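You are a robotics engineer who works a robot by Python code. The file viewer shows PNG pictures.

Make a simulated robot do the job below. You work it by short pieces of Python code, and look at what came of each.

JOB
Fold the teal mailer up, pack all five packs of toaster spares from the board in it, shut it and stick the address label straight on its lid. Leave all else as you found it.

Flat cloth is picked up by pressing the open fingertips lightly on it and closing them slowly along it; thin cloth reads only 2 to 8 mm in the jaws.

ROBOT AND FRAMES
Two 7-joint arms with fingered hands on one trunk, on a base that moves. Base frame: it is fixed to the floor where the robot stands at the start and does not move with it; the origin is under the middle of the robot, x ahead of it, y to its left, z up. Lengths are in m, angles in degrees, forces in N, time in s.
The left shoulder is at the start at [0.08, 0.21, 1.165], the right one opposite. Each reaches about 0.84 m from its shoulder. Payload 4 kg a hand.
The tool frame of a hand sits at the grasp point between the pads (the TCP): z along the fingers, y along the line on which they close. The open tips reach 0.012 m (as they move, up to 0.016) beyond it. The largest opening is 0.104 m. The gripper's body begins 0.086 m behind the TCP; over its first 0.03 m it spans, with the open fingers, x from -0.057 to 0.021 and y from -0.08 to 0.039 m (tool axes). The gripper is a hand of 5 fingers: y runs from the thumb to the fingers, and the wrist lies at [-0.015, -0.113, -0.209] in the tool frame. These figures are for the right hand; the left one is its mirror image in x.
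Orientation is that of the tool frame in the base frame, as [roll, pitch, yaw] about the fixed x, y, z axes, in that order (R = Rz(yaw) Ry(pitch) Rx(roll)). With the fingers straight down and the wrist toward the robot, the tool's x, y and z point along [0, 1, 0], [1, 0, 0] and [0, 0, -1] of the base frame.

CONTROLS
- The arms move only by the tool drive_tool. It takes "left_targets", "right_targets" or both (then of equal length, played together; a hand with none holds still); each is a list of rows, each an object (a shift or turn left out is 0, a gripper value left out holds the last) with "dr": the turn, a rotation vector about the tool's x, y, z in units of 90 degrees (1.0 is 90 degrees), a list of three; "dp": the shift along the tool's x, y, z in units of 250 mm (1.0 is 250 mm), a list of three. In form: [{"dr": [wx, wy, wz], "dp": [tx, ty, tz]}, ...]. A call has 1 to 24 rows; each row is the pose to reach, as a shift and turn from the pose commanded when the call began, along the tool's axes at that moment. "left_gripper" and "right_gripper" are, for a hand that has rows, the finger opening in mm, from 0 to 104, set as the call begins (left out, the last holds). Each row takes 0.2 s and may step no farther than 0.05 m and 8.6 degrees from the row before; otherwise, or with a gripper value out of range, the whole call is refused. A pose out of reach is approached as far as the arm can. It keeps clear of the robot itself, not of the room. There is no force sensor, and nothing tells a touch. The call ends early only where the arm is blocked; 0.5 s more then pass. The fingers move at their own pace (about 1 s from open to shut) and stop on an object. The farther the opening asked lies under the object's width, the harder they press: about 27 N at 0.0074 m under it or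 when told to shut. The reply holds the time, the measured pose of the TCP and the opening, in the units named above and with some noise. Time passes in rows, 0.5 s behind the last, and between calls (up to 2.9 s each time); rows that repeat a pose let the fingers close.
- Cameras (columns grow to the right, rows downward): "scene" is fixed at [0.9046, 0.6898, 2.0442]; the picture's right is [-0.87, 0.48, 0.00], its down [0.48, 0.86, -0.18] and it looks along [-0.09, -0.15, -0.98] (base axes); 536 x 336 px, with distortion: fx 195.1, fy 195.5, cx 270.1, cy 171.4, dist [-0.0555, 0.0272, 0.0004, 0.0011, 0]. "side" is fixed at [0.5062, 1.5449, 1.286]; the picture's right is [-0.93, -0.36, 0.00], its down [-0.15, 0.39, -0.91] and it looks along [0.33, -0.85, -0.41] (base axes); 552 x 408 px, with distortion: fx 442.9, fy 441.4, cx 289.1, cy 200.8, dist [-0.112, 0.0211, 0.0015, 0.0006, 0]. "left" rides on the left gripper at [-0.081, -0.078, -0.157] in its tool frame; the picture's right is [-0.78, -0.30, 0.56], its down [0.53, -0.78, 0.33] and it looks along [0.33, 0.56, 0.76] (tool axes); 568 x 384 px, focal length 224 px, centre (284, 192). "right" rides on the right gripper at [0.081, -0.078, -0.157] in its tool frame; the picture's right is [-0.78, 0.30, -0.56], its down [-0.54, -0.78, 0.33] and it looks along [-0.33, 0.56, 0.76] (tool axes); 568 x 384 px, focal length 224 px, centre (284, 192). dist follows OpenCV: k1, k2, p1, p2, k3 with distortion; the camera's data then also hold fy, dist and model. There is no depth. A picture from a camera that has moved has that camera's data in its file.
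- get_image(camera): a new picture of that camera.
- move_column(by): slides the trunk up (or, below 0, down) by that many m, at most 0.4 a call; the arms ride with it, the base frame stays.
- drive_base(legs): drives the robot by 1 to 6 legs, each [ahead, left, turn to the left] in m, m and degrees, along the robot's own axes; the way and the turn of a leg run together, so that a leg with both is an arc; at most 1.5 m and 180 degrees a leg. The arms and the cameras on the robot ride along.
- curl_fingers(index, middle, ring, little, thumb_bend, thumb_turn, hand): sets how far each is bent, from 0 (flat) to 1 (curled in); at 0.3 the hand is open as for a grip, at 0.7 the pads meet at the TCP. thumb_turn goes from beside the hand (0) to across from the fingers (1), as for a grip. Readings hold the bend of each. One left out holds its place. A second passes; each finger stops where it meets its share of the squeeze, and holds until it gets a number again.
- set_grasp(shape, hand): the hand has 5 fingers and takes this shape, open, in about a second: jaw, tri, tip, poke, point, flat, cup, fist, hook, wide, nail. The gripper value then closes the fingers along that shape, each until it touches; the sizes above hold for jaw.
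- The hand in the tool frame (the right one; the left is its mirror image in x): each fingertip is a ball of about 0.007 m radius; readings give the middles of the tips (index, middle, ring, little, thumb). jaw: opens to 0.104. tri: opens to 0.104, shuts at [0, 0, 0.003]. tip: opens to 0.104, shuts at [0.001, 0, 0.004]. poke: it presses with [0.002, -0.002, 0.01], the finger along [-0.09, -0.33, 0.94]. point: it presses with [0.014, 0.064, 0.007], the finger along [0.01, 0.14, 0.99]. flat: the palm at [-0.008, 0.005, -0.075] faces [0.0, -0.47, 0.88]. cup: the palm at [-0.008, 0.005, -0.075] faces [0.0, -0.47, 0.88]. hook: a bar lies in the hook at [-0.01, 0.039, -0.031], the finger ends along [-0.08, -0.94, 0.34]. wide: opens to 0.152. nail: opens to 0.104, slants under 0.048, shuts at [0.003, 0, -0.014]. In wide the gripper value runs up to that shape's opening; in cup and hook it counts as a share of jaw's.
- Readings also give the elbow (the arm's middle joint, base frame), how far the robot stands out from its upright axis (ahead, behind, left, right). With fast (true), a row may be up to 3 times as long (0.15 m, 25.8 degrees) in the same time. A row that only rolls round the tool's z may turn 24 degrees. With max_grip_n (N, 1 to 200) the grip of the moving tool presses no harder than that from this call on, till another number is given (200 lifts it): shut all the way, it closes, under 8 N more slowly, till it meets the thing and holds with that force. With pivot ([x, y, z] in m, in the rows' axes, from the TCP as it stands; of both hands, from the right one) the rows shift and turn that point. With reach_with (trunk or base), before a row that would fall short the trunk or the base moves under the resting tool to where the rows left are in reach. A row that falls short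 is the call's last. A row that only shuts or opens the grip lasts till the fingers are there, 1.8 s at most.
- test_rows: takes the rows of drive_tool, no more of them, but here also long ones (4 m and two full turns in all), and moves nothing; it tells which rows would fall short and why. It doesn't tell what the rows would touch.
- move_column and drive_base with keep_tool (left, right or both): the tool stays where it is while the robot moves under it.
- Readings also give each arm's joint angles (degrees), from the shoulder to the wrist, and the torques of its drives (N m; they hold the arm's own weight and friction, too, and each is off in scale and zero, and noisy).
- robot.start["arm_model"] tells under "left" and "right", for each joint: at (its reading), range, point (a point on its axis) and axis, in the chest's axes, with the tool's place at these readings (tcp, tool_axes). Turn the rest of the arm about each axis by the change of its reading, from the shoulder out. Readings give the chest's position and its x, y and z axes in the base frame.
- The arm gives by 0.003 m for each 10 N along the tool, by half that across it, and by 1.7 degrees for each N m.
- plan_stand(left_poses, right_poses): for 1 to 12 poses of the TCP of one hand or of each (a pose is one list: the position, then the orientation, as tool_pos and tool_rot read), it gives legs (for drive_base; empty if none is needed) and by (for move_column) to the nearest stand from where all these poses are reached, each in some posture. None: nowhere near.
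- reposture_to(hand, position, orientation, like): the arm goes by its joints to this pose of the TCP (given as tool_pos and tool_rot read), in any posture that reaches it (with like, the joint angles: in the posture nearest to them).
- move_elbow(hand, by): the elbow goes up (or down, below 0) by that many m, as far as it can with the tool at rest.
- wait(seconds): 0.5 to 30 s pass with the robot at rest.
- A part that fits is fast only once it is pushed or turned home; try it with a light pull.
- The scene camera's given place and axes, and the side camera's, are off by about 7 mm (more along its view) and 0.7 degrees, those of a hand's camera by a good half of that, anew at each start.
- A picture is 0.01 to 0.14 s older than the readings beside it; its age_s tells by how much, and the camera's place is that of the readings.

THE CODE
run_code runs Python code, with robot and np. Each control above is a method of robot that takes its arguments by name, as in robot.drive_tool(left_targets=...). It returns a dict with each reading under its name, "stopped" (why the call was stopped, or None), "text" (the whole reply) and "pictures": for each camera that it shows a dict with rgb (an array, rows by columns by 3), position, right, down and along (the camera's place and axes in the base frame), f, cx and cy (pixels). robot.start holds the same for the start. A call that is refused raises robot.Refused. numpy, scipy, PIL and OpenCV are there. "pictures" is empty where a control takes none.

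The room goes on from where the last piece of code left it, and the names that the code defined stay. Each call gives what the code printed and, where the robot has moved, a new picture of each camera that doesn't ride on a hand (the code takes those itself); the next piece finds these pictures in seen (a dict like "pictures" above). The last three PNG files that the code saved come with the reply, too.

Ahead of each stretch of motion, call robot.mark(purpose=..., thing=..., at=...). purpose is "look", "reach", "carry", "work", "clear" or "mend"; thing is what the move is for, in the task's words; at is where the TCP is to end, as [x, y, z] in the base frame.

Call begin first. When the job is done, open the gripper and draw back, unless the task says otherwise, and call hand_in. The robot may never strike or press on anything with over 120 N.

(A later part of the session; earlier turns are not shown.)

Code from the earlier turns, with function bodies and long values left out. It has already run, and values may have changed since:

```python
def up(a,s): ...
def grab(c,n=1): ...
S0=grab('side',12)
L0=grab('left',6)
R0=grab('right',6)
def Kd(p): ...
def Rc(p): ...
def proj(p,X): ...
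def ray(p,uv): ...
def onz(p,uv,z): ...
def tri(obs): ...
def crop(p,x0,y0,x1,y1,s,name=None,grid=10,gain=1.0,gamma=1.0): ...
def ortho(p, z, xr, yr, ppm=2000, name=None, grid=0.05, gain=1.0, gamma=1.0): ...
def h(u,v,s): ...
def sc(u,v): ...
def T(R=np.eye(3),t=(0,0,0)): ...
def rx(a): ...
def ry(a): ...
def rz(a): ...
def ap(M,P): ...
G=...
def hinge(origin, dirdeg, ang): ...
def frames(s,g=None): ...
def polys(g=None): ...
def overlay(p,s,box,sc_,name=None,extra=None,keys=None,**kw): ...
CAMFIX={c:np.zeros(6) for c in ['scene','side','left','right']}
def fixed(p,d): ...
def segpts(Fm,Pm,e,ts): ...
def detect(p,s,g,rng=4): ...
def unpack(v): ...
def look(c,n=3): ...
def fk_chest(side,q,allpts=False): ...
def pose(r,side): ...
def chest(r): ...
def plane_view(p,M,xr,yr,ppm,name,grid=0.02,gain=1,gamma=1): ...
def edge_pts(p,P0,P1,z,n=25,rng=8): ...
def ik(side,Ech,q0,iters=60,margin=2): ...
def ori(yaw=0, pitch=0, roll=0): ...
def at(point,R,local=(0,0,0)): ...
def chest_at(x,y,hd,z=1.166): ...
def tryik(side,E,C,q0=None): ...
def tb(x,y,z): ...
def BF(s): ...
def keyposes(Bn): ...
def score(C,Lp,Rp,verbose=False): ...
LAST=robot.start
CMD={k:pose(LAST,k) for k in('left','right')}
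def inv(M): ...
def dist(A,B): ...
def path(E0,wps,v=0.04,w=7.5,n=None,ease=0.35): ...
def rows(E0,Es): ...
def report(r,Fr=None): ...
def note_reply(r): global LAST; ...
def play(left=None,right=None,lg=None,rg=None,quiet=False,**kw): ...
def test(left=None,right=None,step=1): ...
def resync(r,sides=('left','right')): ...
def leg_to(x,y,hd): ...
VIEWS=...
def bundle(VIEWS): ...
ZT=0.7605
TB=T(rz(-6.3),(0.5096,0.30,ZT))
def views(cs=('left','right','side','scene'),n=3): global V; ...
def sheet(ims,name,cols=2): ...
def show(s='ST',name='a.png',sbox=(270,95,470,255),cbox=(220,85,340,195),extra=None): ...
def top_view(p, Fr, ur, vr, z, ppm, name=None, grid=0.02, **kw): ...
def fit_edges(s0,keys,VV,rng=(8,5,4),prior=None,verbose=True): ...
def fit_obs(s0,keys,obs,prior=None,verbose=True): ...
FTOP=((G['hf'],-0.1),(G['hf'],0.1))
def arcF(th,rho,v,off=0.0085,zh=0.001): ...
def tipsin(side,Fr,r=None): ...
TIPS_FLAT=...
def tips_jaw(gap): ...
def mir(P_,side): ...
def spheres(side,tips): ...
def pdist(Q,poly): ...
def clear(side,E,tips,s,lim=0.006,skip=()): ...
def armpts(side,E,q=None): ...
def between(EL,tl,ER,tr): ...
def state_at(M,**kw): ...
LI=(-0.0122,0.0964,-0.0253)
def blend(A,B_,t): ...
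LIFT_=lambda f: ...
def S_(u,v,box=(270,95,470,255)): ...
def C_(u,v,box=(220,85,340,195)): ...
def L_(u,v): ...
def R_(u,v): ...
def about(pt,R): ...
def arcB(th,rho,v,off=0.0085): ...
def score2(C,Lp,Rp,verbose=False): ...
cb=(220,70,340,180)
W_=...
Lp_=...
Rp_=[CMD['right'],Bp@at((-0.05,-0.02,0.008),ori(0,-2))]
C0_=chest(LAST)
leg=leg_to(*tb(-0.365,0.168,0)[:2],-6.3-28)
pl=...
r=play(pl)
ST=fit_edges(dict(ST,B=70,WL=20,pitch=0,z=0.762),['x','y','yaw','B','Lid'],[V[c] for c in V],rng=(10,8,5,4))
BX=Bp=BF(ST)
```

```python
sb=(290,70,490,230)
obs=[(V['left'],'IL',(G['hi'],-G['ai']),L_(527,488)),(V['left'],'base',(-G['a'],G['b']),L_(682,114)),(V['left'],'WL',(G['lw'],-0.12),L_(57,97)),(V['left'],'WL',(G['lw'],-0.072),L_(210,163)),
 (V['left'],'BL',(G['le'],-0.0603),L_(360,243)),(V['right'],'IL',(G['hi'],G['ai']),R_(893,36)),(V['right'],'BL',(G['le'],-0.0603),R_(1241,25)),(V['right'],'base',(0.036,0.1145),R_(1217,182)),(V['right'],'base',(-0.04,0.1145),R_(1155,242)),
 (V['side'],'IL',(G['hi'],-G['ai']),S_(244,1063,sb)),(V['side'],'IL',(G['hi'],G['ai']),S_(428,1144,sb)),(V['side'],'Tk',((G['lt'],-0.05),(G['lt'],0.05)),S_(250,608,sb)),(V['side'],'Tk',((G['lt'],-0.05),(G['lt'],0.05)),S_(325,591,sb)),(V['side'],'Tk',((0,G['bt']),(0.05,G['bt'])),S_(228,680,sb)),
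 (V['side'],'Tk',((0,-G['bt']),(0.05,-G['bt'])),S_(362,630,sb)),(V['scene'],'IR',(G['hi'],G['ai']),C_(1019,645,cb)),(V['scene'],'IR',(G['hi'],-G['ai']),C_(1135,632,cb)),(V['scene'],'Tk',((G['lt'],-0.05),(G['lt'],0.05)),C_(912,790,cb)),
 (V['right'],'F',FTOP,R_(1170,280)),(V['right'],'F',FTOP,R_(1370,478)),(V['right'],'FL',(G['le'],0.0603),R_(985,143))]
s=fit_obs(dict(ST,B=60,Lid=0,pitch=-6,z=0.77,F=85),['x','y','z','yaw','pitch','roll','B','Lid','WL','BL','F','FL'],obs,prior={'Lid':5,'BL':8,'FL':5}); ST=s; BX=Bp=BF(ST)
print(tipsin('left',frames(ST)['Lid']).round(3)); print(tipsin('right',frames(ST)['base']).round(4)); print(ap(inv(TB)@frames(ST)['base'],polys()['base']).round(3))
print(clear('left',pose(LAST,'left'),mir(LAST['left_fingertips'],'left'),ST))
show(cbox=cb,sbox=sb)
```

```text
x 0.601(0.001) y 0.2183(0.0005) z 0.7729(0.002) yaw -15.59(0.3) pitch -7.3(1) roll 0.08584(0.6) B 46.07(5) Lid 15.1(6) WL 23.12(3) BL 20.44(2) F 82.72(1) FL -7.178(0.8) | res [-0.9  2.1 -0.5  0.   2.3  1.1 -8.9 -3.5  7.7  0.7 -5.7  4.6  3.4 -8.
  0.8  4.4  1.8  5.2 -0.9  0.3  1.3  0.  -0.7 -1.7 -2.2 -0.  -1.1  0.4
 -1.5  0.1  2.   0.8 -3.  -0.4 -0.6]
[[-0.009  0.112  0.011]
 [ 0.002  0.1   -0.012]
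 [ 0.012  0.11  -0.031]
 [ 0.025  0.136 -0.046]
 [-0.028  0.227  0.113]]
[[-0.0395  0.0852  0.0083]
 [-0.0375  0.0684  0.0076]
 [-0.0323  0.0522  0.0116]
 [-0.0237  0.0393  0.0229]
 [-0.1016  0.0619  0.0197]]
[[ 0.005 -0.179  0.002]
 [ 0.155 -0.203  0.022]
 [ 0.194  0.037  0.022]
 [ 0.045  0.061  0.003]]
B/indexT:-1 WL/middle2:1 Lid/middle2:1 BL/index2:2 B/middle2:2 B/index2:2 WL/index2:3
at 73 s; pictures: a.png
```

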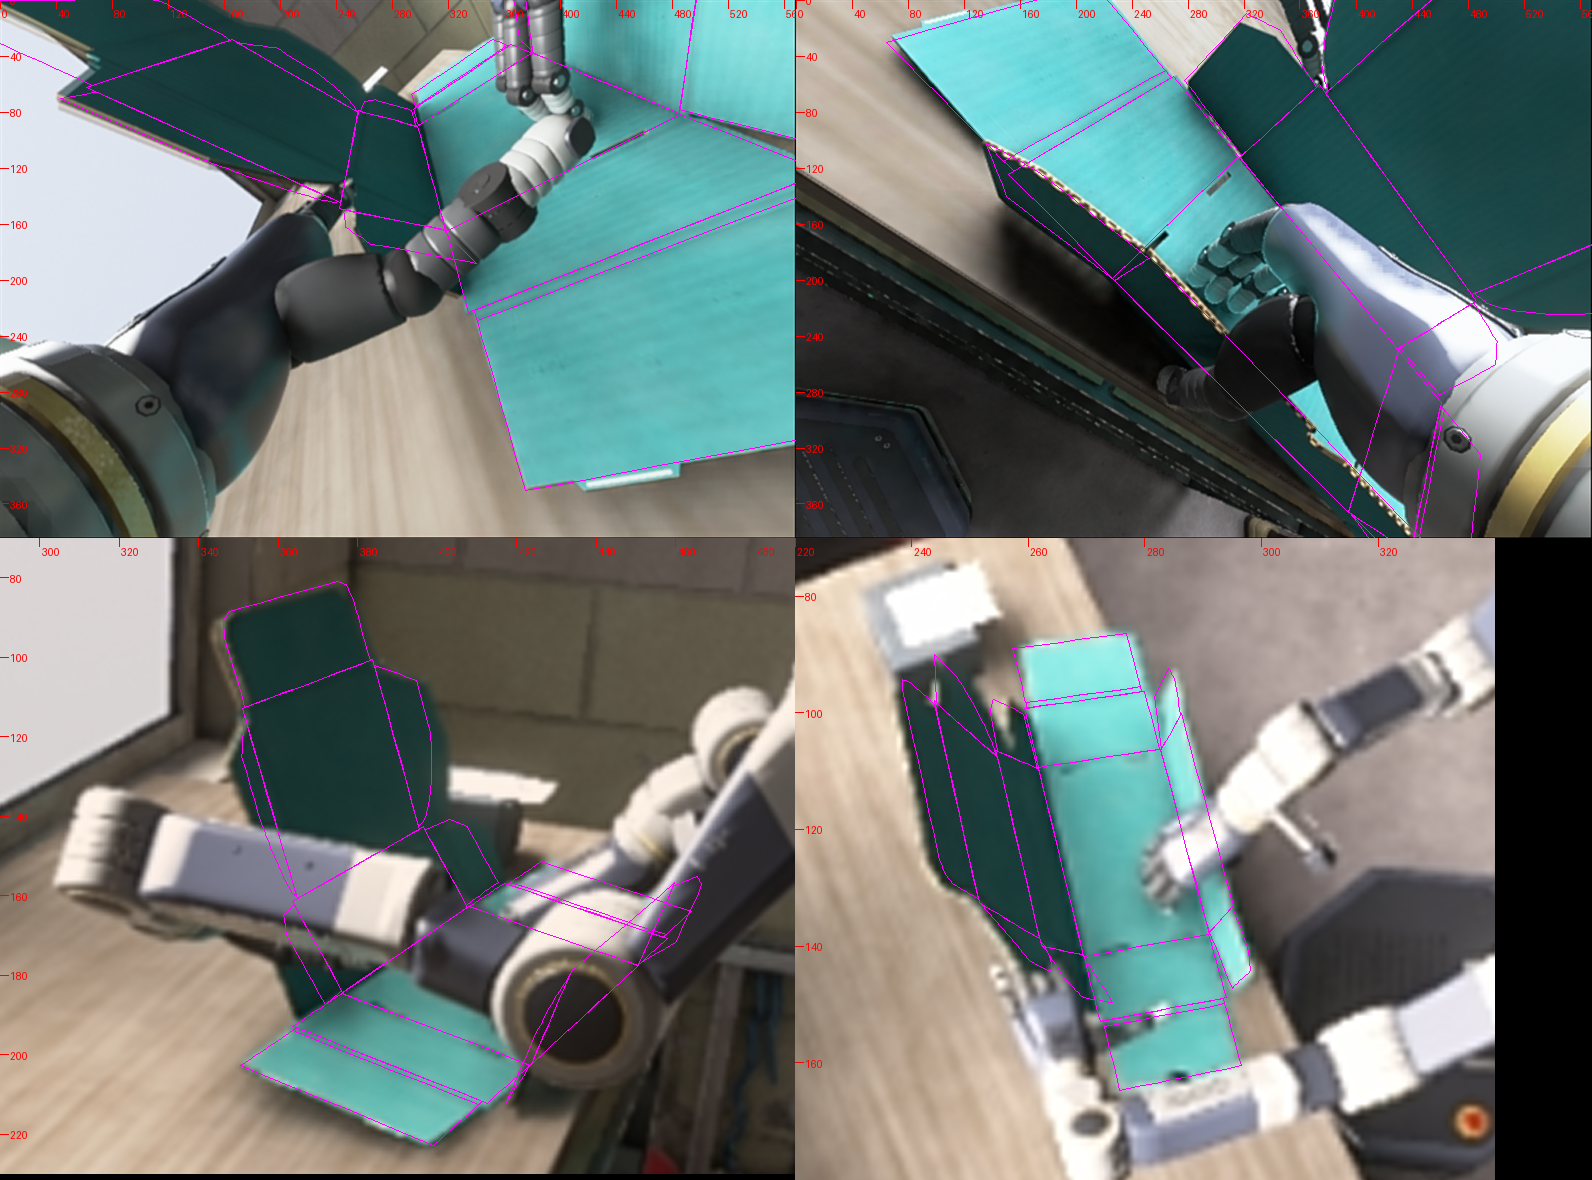

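```python
obs2=[o for o in obs if o[1]!='BL']+[(V['side'],'WR',((G['lw'],0.072),(G['lw'],0.12)),S_(447,755,sb)),(V['side'],'BR',((G['le'],0.003),(G['le'],0.06)),S_(505,855,sb))]
s=fit_obs(dict(ST,B=60,Lid=1,BL=0),['x','y','z','yaw','pitch','roll','B','Lid','WL','F','FL'],obs2,prior={'Lid':1,'FL':5}); ST=s; BX=Bp=BF(ST)
print(tipsin('left',frames(ST)['Lid']).round(3))
ex=ap(pose(LAST,'left'),LAST['left_fingertips'])
sheet([overlay(V['left'],ST,(170,40,350,230),4.4,gain=1.6,gamma=0.7,extra=ex),overlay(V['right'],ST,(260,0,440,190),4.4,gain=1.6,gamma=0.7,extra=ex)],'a.png')
```

```text
x 0.6001(0.001) y 0.2179(0.0005) z 0.7717(0.001) yaw -15.96(0.2) pitch -5.941(0.5) roll -0.21(0.6) B 56.86(1) Lid 1.336(1) WL 21.48(2) F 81.44(1) FL -7.422(0.8) | res [-1.   1.7 -0.6 -0.1  0.8  1.  -9.5 -8.9 -3.5  5.7 -0.1  6.2  1.7  5.8
 -1.3  1.5  0.9  0.2 -0.3 -1.4 -1.8 -0.  -0.8  0.3 -1.1 -0.1  1.4  0.8
 -3.5 -0.5 -0.6 -0.3  3.2]
[[-0.008  0.113 -0.001]
 [ 0.005  0.101 -0.023]
 [ 0.015  0.112 -0.041]
 [ 0.03   0.138 -0.055]
 [-0.035  0.227  0.101]]
at 73 s; pictures: a.png
```

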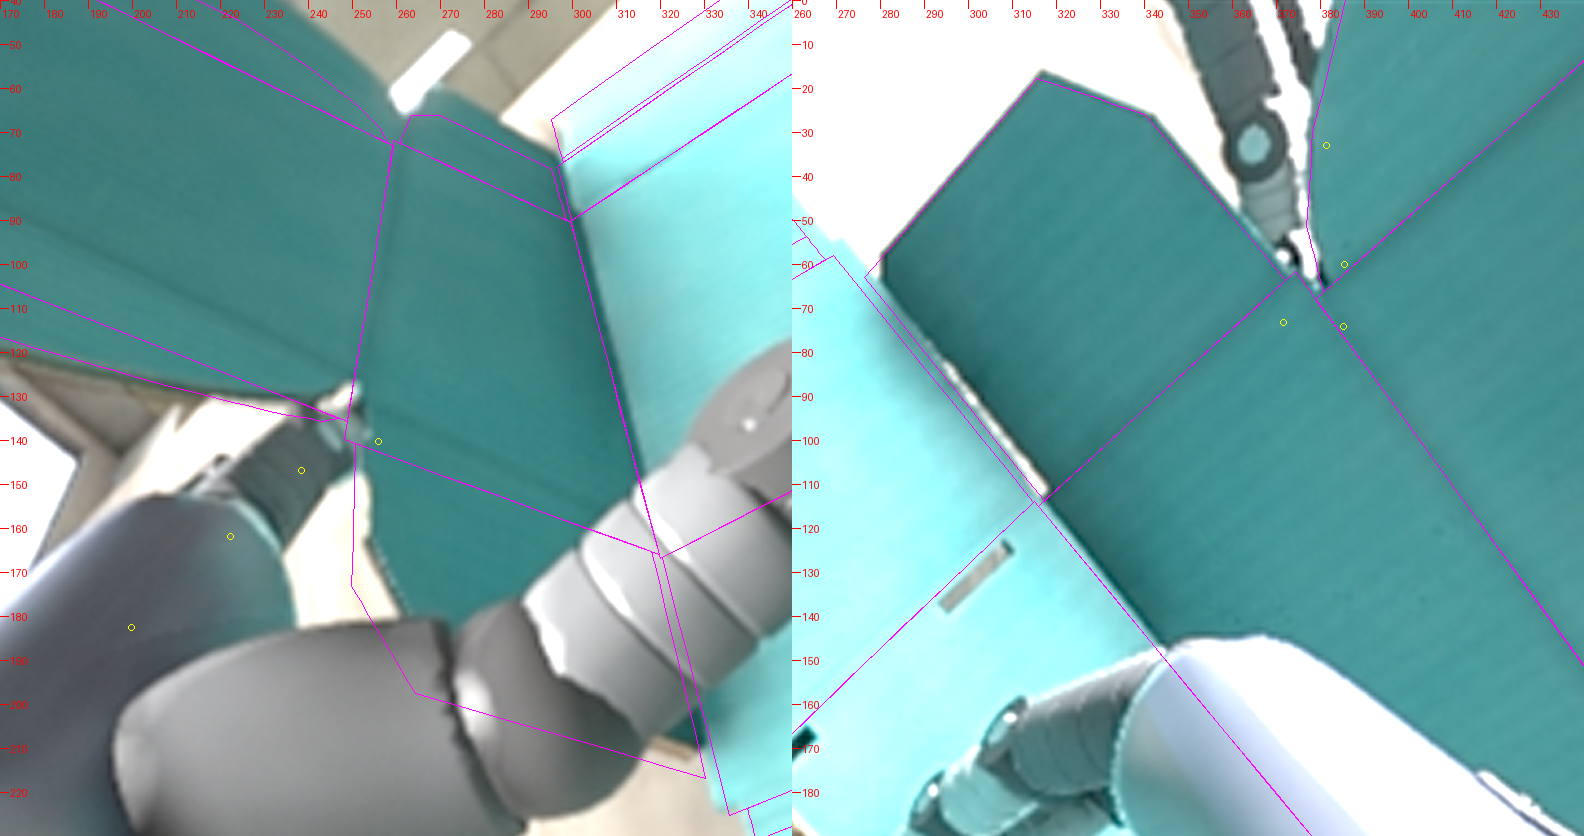

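```python
Bold=T(rz(-11.37),(0.6067,0.2244,ZT)); CMD['right']=T(pose(LAST,'right')[:3,:3],ap(Bold,[-0.0719,0.0687,0.0162])[0])
TL=mir(LAST['left_fingertips'],'left'); TL[:4]=TIPS_FLAT[:4]
i0=ap(inv(Bp)@CMD['left'],LI)[0]; print('index',i0, 'R',ap(inv(Bp),CMD['right'][:3,3]))
tj=tips_jaw(0.038); RH=at((-0.0765-0.0105,0.066,0.0055),ori(6,-4),tj[4]); print(ap(RH,tj).round(4))
W2=[(78,0.070,0.090,-94,18),(95,0.068,0.080,-98,14),(112,0.068,0.073,-99,11),(128,0.068,0.070,-98,9)]
wp=[Bp@at((i0[0],0.099,i0[2]-0.003),ori(-90,20),LI)]+[Bp@at(arcB(th,rho,v),ori(hd,pt),LI) for th,rho,v,hd,pt in W2]
for (th,*_),E in zip(W2,wp[1:]): print(th,clear('left',E,TL,state_at(Bp,B=th-2,Lid=0,WL=15,BL=0,F=88),0.004),armpts('left',E)[0].round(),between(E,TL,Bp@RH,tj))
print(clear('right',Bp@RH,tj,state_at(Bp,B=126,Lid=0,WL=15,F=88),0.015,skip=('base',)))
pl=path(CMD['left'],wp,v=[0.006,0.008,0.011,0.011,0.009],w=3,ease=0.3)
pr=[CMD['right']]*2+path(CMD['right'],[Bp@RH],n=4)
print(len(pl)); test(pl)
```

```text
index [0.11016768 0.11171187 0.08872372] R [[-0.07259549  0.07079676  0.0162    ]]
[[-0.0351  0.0775  0.0008]
 [-0.0334  0.0606  0.0004]
 [-0.0304  0.0444  0.0044]
 [-0.0276  0.0296  0.0189]
 [-0.087   0.066   0.0055]]
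78 B/index2:-3 Lid/index2:-3 B/indexT:-2 WL/index2:-2 WL/index1:0 BL/index2:1 Lid/indexT:2 [ 20.  45.   1.  40.  54. -92. -97.] L indexT - R middle1 96 mm
95 B/indexT:-2 B/index2:-1 Lid/index2:1 WL/index2:4 Lid/indexT:4 [ 18.  45.  -2.  45.  52. -95. -94.] L indexT - R middle1 76 mm
112 B/indexT:-2 B/index2:0 Lid/index2:3 Lid/indexT:4 [ 17.  41.  -3.  53.  50. -97. -90.] L indexT - R middle1 55 mm
128 B/indexT:-2 B/index2:1 Lid/indexT:4 [ 17.  37.  -4.  61.  49. -97. -87.] L indexT - R middle1 36 mm
F/thumb:-9 table/middleT:-7 table/indexT:-7 table/ringT:-3 table/thumbT:-3 table/middle2:1 F/thumbT:1
12
left every row is in reach
left fingertips at the last pose, as now bent (base frame): [[0.671, 0.274, 0.807], [0.676, 0.253, 0.811], [0.7, 0.252, 0.815], [0.728, 0.265, 0.826], [0.621, 0.419, 0.854]]
at 73 s; pictures: scene, side
```

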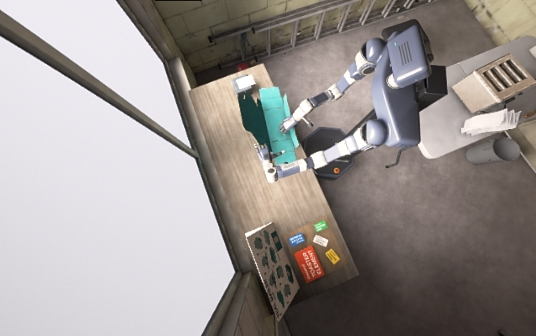

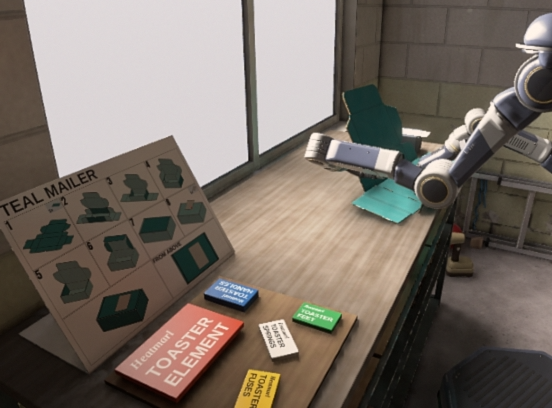

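```python
robot.mark(purpose='work',thing='teal mailer back wall',at=pl[-1][:3,3].tolist())
r=play(pl,pr,rg=38); tB=r['time_s']
views(); s=fit_edges(dict(ST,B=124,pitch=0,roll=0,z=0.762,WL=15,BL=0,F=90),['x','y','yaw'],[V[c] for c in V],rng=(12,8,5,4)); ST=s; BX=Bp=BF(ST)
print(tipsin('left',Bp).round(3)); print(tipsin('right',Bp).round(4))
show(cbox=cb,sbox=sb)
```

```text
reply: ["left joints allow a turn about the tool's z of: [90.0, -260.0]", "right joints allow a turn about the tool's z of: [140.0, -150.0]"]
left pos [0.0668 0.1554 0.0188] lag mm [ 0.7 -3.3 -0.9] deg 0.7 gap 0.1422 q [16, 36, -4, 61, 48, -96, -87] tq [-0.4, 10.04, 1.04, 4.24, 0.0, -0.71, -0.32]
right pos [-0.0591  0.0697  0.0146] lag mm [0.6 0.9 4.7] deg 0.5 gap 0.0307 q [-13, 21, -31, 91, 0, -78, 21] tq [0.06, 5.99, 0.96, 2.49, -0.38, 0.46, 0.09]
t 75.7 stopped None
[4, 1, 7, 12] x 0.6051(0.0004) y 0.2131(0.0005) yaw -20.22(0.1)
[[ 0.033  0.075  0.054]
 [ 0.054  0.06   0.054]
 [ 0.076  0.068  0.058]
 [ 0.098  0.089  0.069]
 [-0.057  0.197  0.096]]
[[-0.0528  0.0766  0.0113]
 [-0.0501  0.0604  0.0105]
 [-0.0478  0.0428  0.013 ]
 [-0.0419  0.0303  0.0261]
 [-0.0963  0.0644  0.0133]]
at 76 s; pictures: scene, side, a.png
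```

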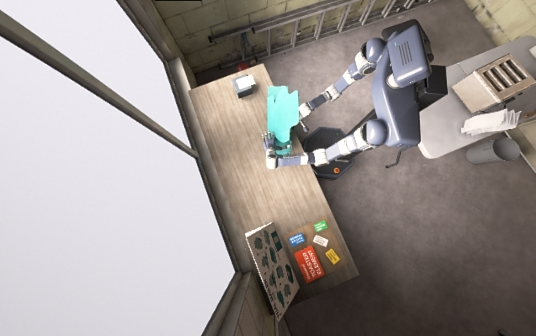

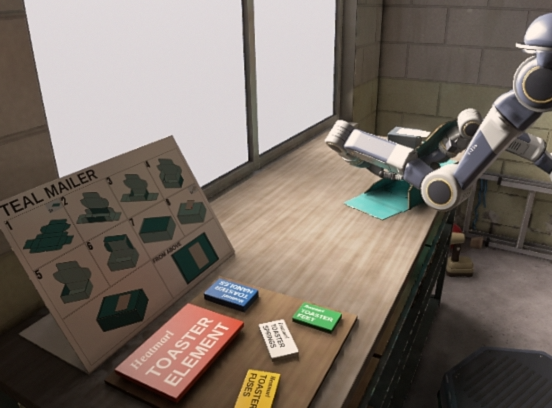

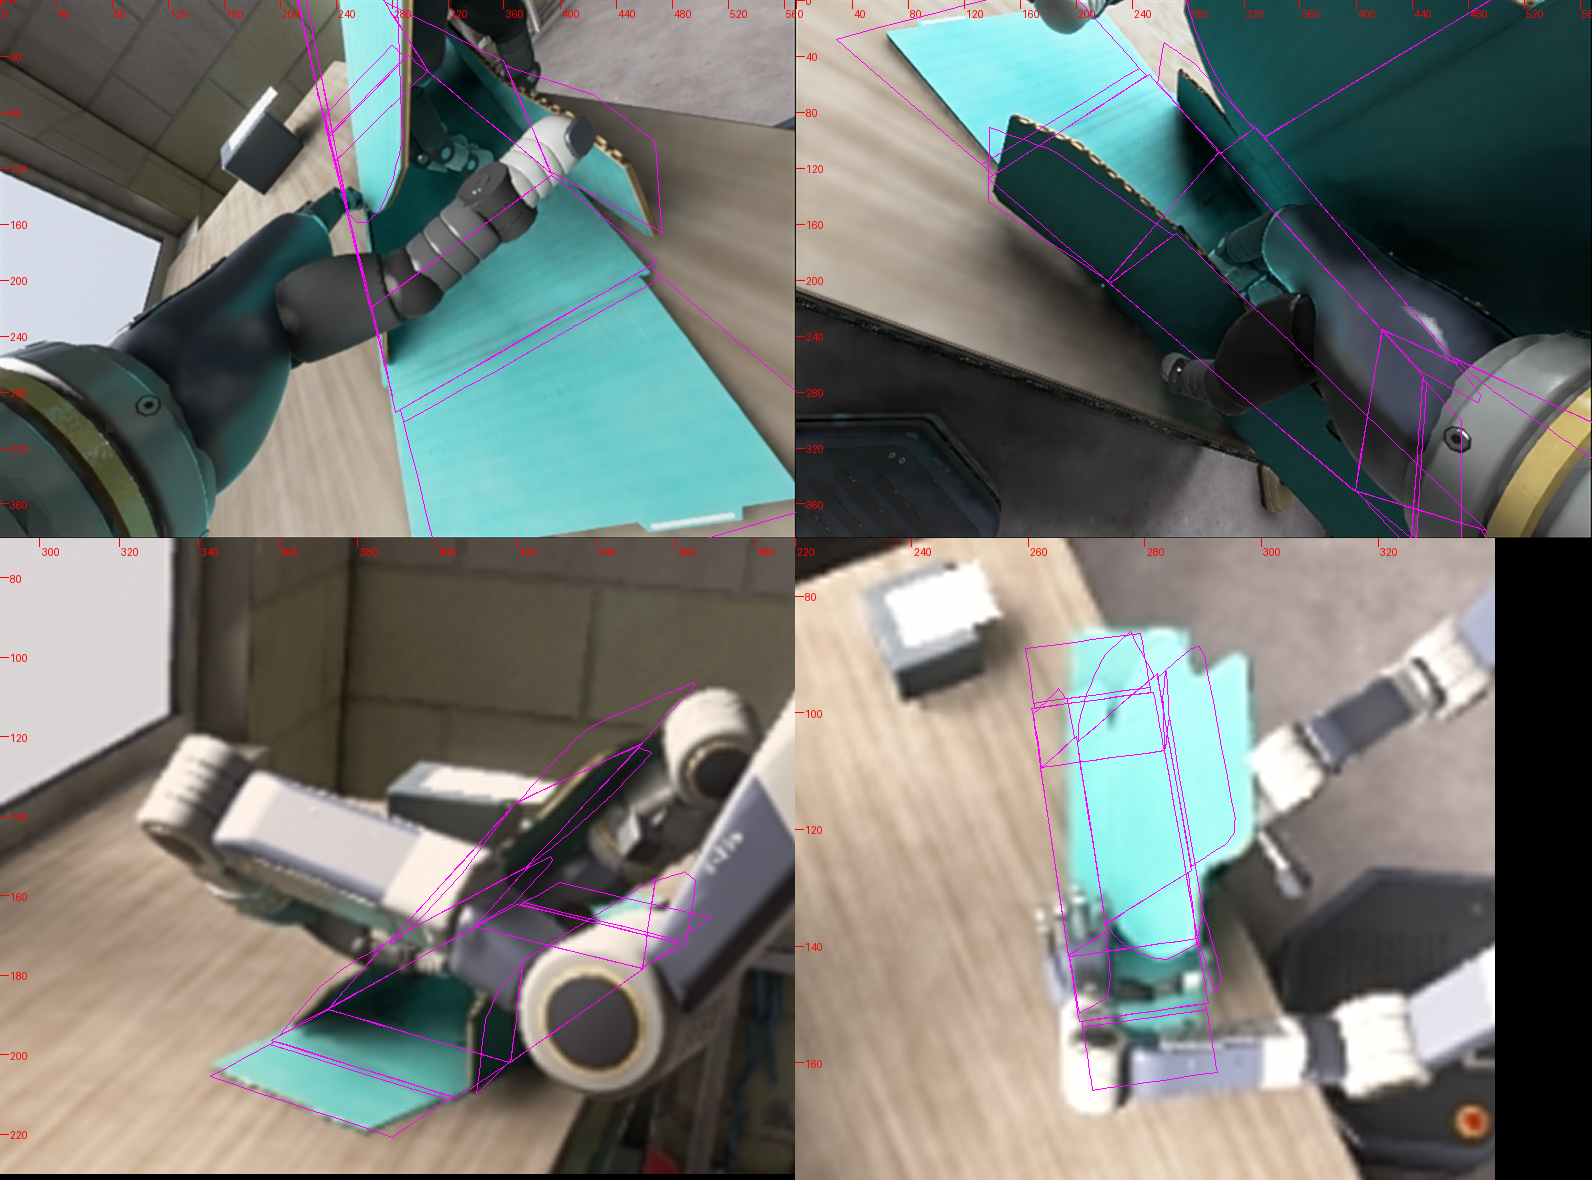

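```python
obs=[(V['right'],'IL',(G['hi'],G['ai']),R_(887,31)),(V['right'],'FL',(G['le'],0.0603),R_(1011,118)),(V['right'],'BL',(G['le'],-0.0603),R_(1180,70)),
 (V['side'],'IL',(G['hi'],-G['ai']),S_(211,1062,sb)),(V['side'],'IL',(G['hi'],G['ai']),S_(371,1132,sb)),(V['left'],'OL',(G['ho'],G['ao']),L_(645,265)),(V['left'],'OL',(G['ho'],-G['ao']),L_(382,383)),
 (V['left'],'IL',((0,-G['ai']),(0.07,-G['ai'])),L_(411,530)),(V['left'],'IL',((0,G['ai']),(0.07,G['ai'])),L_(790,477)),(V['left'],'IL',((G['hi'],0),(G['hi'],0.05)),L_(780,500)),
 (V['scene'],'Tk',((G['lt'],-0.05),(G['lt'],0.05)),C_(1250,700,cb)),(V['scene'],'Tk',((G['lt'],-0.05),(G['lt'],0.05)),C_(1254,810,cb)),(V['scene'],'WR',(G['lw'],0.12),C_(1188,630,cb)),
 (V['right'],'F',FTOP,R_(1200,252)),(V['right'],'F',FTOP,R_(1245,300)),(V['left'],'FL',(G['le'],0.0603),L_(637,170)),(V['scene'],'IR',(G['hi'],G['ai']),C_(1070,627,cb))]
s=fit_obs(dict(ST,yaw=-27,B=128,Lid=0,F=100),['x','y','yaw','B','Lid','F','FL','BL'],obs,prior={'Lid':2,'BL':8,'FL':8}); ST=s; BX=Bp=BF(ST)
print(tipsin('left',frames(ST)['B']).round(3)); print(tipsin('right',Bp).round(4)); print(ap(inv(TB)@frames(ST)['base'],polys()['base']).round(3))
show(cbox=cb,sbox=sb)
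```

```text
x 0.5809(0.002) y 0.2119(0.0007) yaw -28.15(0.4) B 128.4(2) Lid -0.2386(2) F 96.61(1) FL -9.785(1) BL 0.6044(2) | res [-5.6  0.8 -0.8 -1.5 -0.2 -0.2 -0.4 -0.7 -0.1 -1.2 -2.4  2.7 -0.1 -1.
 -4.3  2.4 -0.1  0.3  0.4 -1.3 -0.5  0.6 -2.2 -7.1 -8.6  0.5  0.4]
[[ 0.062  0.091 -0.006]
 [ 0.048  0.079 -0.024]
 [ 0.038  0.09  -0.043]
 [ 0.035  0.114 -0.065]
 [ 0.16   0.2    0.05 ]]
[[-0.0421  0.081   0.0113]
 [-0.0372  0.0653  0.0105]
 [-0.0324  0.0481  0.013 ]
 [-0.0249  0.0367  0.0261]
 [-0.0835  0.0629  0.0133]]
[[-0.036 -0.164  0.002]
 [ 0.106 -0.221  0.002]
 [ 0.197  0.005  0.002]
 [ 0.055  0.062  0.002]]
at 76 s; pictures: a.png
```

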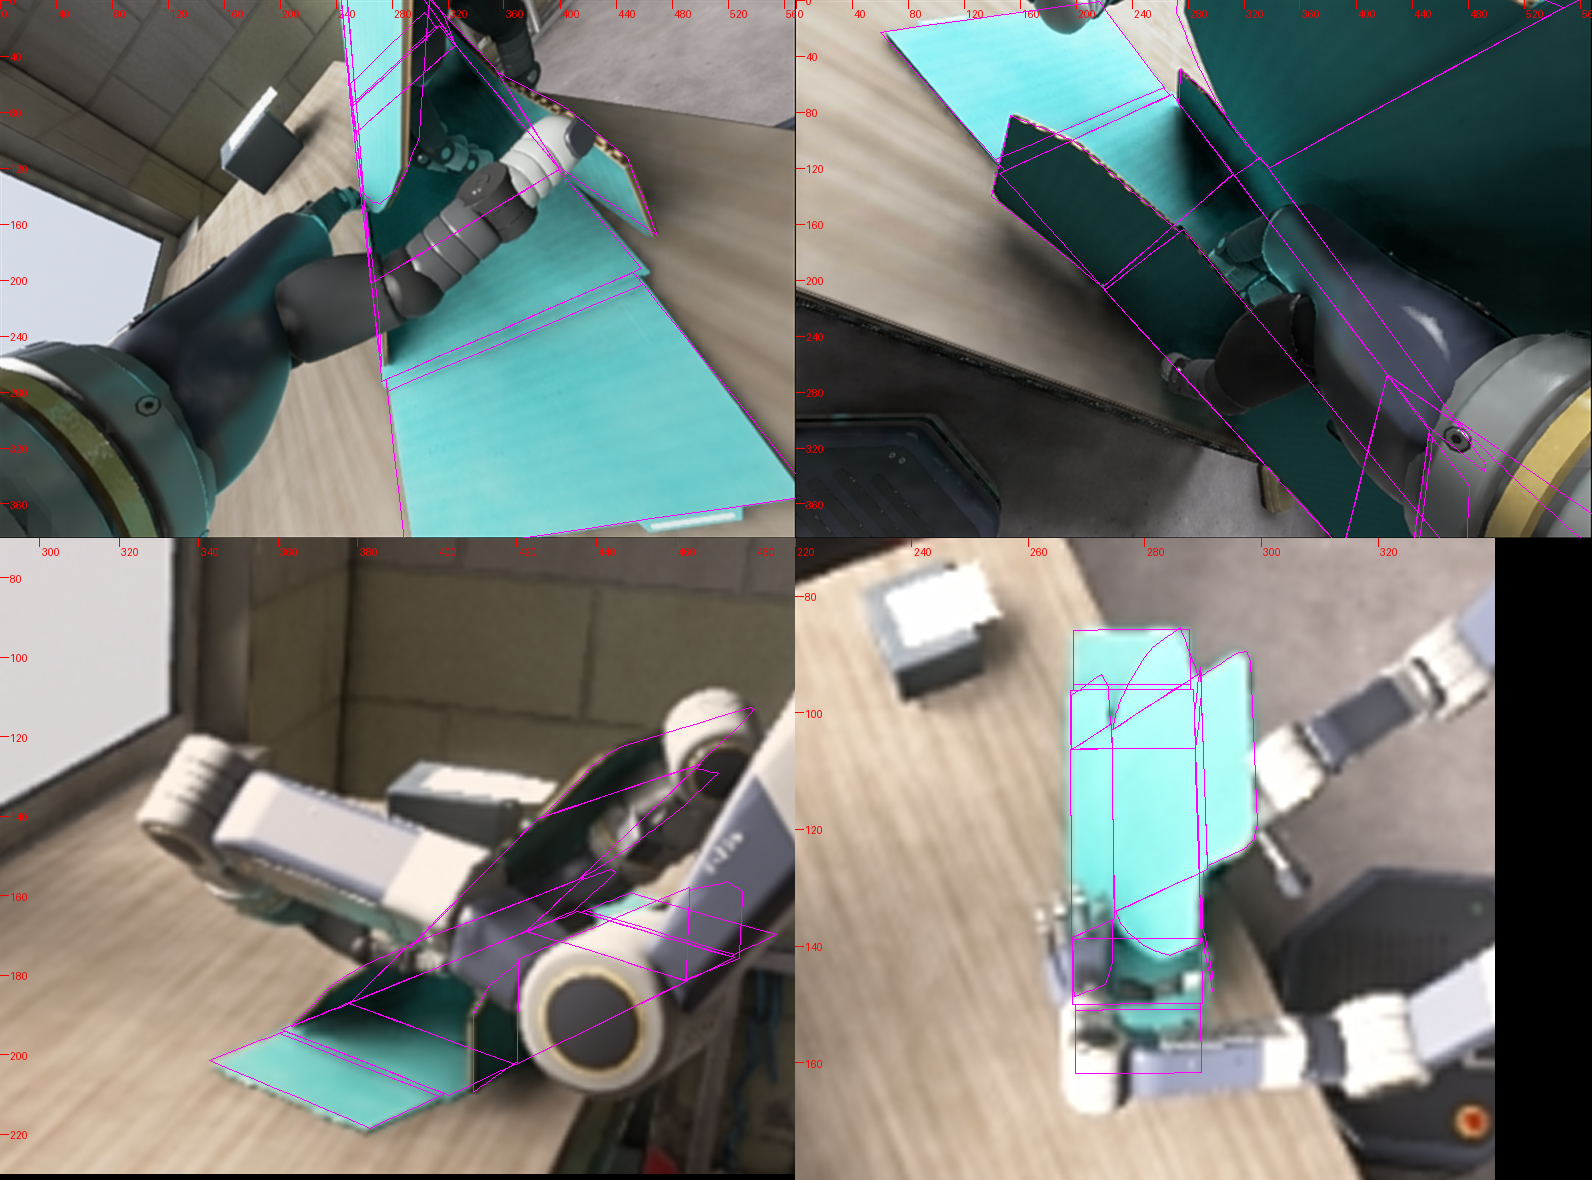

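```python
robot.mark(purpose='work',thing='teal mailer back wall',at=CMD['left'][:3,3].tolist())
V0=V
r=robot.wait(seconds=8); note_reply(r); report(r,BX)
views(); s=fit_edges(ST,['x','y','yaw'],[V[c] for c in V],rng=(6,4))
print(tipsin('left',frames(s)['B']).round(3)[0])
if abs(s['yaw']-ST['yaw'])<3:
    r=robot.wait(seconds=10); note_reply(r); report(r,BX)
    views(); s=fit_edges(s,['x','y','yaw'],[V[c] for c in V],rng=(6,4))
ST=s; BX=Bp=BF(ST); print(tipsin('left',frames(s)['B']).round(3)[0])
show(cbox=cb,sbox=sb)
```

```text
left pos [0.0461 0.1803 0.0184] lag mm [ 0.9 -3.  -1.3] deg 0.8 gap 0.1396 q [16, 36, -4, 61, 48, -96, -86] tq [0.13, 10.09, 1.3, 4.34, 0.0, -0.48, -0.37]
right pos [-0.0585  0.0702  0.0151] lag mm [0.4 1.2 5.2] deg 0.4 gap 0.0297 q [-13, 20, -31, 91, 0, -78, 21] tq [0.35, 5.9, 1.06, 1.87, -0.5, 0.11, 0.07]
t 83.9 stopped None
[16, 12, 9, 27] x 0.5836(0.0003) y 0.2118(0.0002) yaw -27.76(0.09)
[ 0.074  0.084 -0.004]
left pos [0.0453 0.1814 0.0164] lag mm [ 0.1 -2.  -3.3] deg 0.8 gap 0.1436 q [16, 36, -4, 61, 48, -96, -87] tq [-1.26, 10.16, 0.83, 5.11, 1.03, -0.59, -0.19]
right pos [-0.0582  0.0703  0.0151] lag mm [0.7 1.3 5.2] deg 0.4 gap 0.0296 q [-13, 20, -31, 91, 0, -78, 21] tq [0.07, 5.51, 0.97, 2.07, -0.46, 0.37, 0.09]
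t 93.9 stopped None
[11, 13, 9, 26] x 0.5838(0.0004) y 0.2122(0.0004) yaw -27.89(0.1)
[ 0.072  0.085 -0.008]
at 94 s; pictures: scene, side, a.png
```

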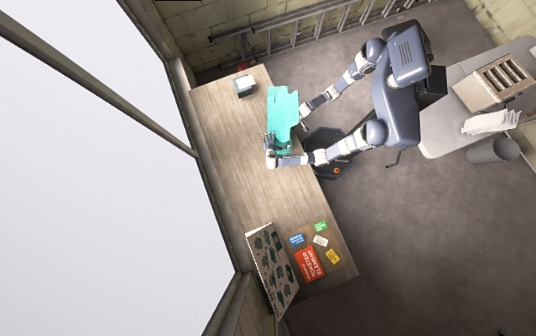

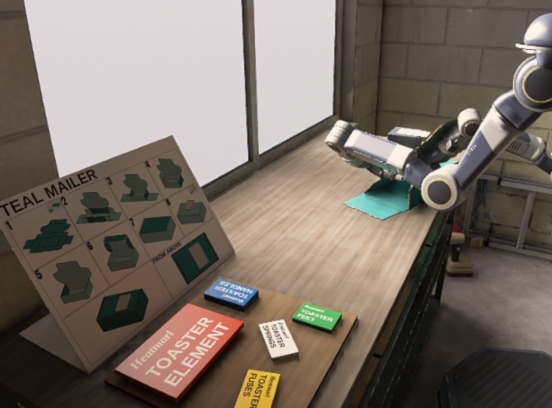

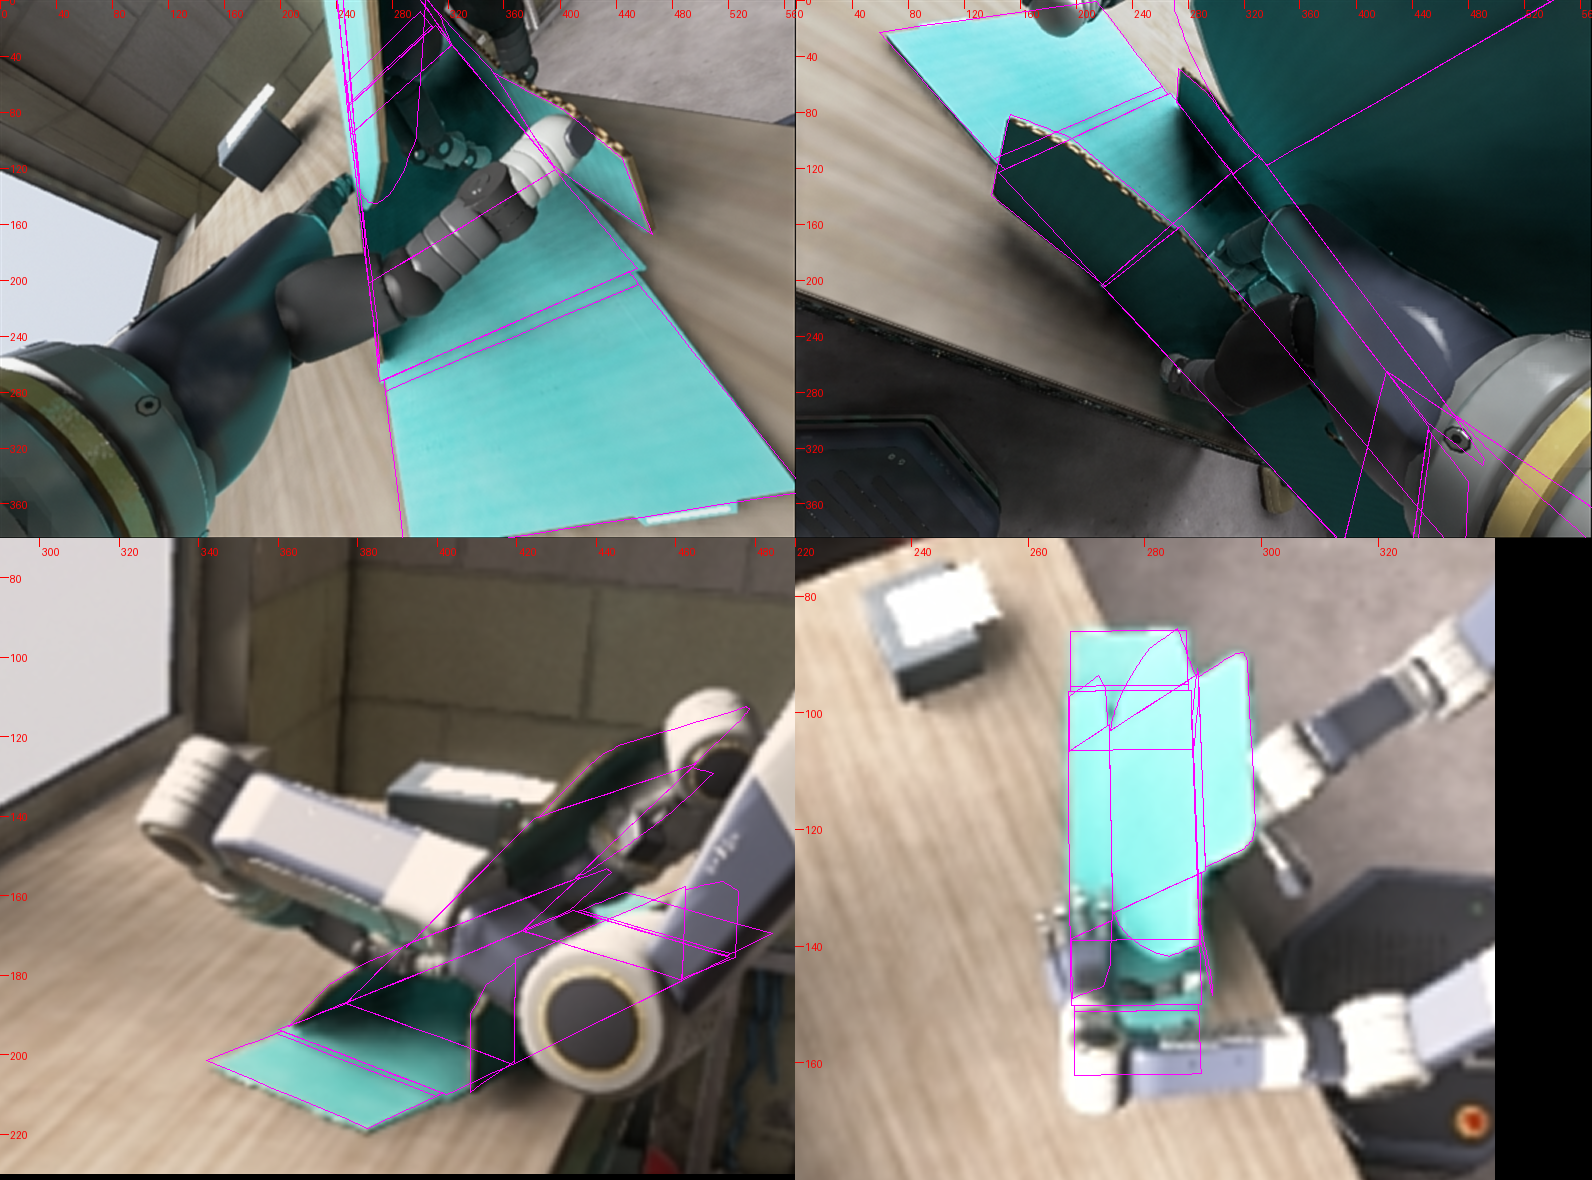

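```python
wp=[Bp@at(arcB(th,rho,v),ori(hd,pt),LI) for th,rho,v,hd,pt in ((110,0.064,0.088,-88,10),(90,0.064,0.092,-88,11),(68,0.064,0.098,-86,12))]
pl=path(CMD['left'],wp,v=0.014,w=3,ease=0.4); test(pl)
robot.mark(purpose='clear',thing='teal mailer back wall',at=pl[-1][:3,3].tolist())
r=play(pl)
views(); s=fit_edges(dict(ST,B=82,WL=6),['x','y','yaw'],[V[c] for c in V],rng=(6,4)); ST=s
show(cbox=cb,sbox=(310,70,510,230)); sb=(310,70,510,230)
```

```text
left every row is in reach
left fingertips at the last pose, as now bent (base frame): [[0.721, 0.247, 0.815], [0.743, 0.228, 0.809], [0.766, 0.227, 0.813], [0.795, 0.24, 0.822], [0.688, 0.395, 0.845]]
reply: ["left joints allow a turn about the tool's z of: [10.0, -200.0]"]
left pos [0.1145 0.1867 0.0085] lag mm [ 0.2 -1.  -3.9] deg 0.8 gap 0.1426 q [16, 53, -2, 31, 50, -88, -98] tq [-0.36, 15.09, 1.47, 5.48, 1.2, -0.17, -0.15]
right pos [-0.0603  0.0691  0.0151] lag mm [0.7 1.3 5.2] deg 0.4 gap 0.0296 q [-13, 20, -31, 91, 0, -78, 21] tq [0.08, 5.57, 0.85, 2.05, -0.42, 0.21, 0.09]
t 96.8 stopped None
[15, 17, 10, 30] x 0.5832(0.0003) y 0.2131(0.0003) yaw -28.13(0.1)
at 97 s; pictures: scene, side, a.png
```

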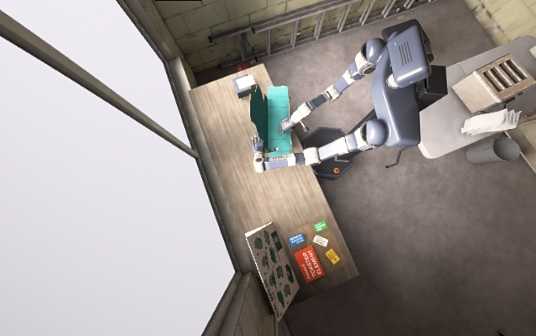

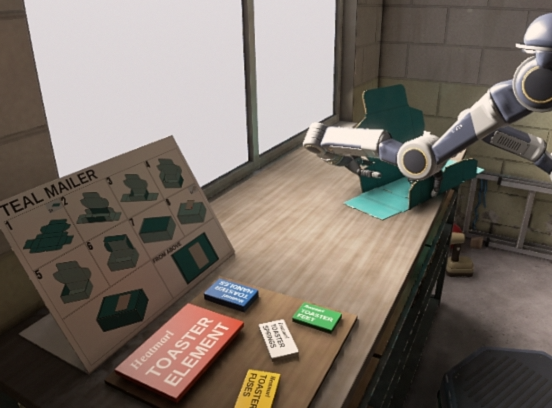

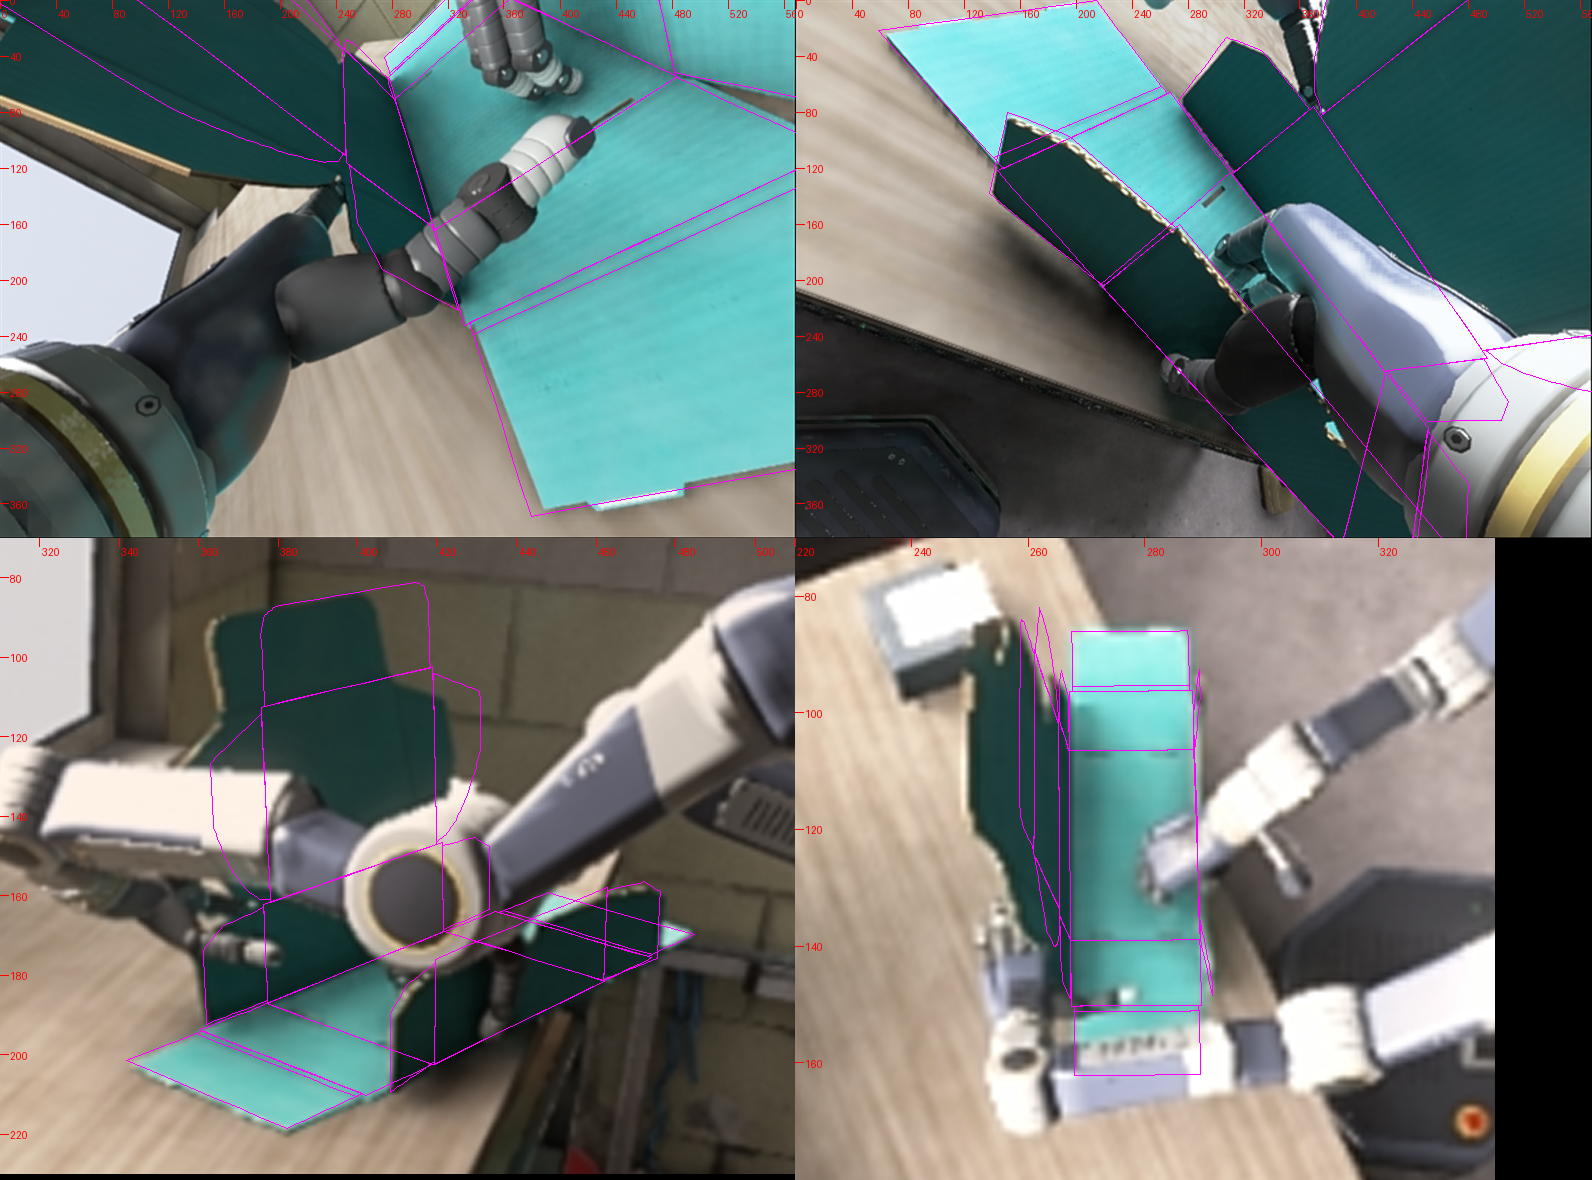

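```python
s=fit_obs(dict(ST,B=73),['B','WL'],[(V['side'],'Tk',((0,G['bt']),(0.05,G['bt'])),S_(214,670,sb)),(V['side'],'Tk',((0,-G['bt']),(0.05,-G['bt'])),S_(384,655,sb)),(V['scene'],'Tk',((G['lt'],-0.05),(G['lt'],0.05)),C_(968,780,cb)),
   (V['left'],'WL',((G['lw'],-0.072),(G['lw'],-0.12)),L_(100,138))]); ST=s
print(tipsin('left',frames(ST)['B']).round(3)[0])
Sg=fixed(VIEWS[6][1],CAMFIX['side']); Cg=fixed(VIEWS[7][1],CAMFIX['scene']); R1=fixed(R0,CAMFIX['right']); L1=fixed(L0,CAMFIX['left'])
sheet([crop(V0['left'],140,50,240,150,7.5,gamma=1.3),crop(R1,240,85,340,185,7.5,gamma=2.5),crop(V['scene'],220,65,270,115,15,gamma=1.5),crop(fixed(S0,CAMFIX['side']),375,110,445,170,10.7,gamma=1.3)],'a.png')
```

```text
B 71.6(0.6) WL 11.25(1) | res [-0.1 -0.3 -0.6  0. ]
[ 0.061  0.095 -0.015]
at 97 s; pictures: a.png
```

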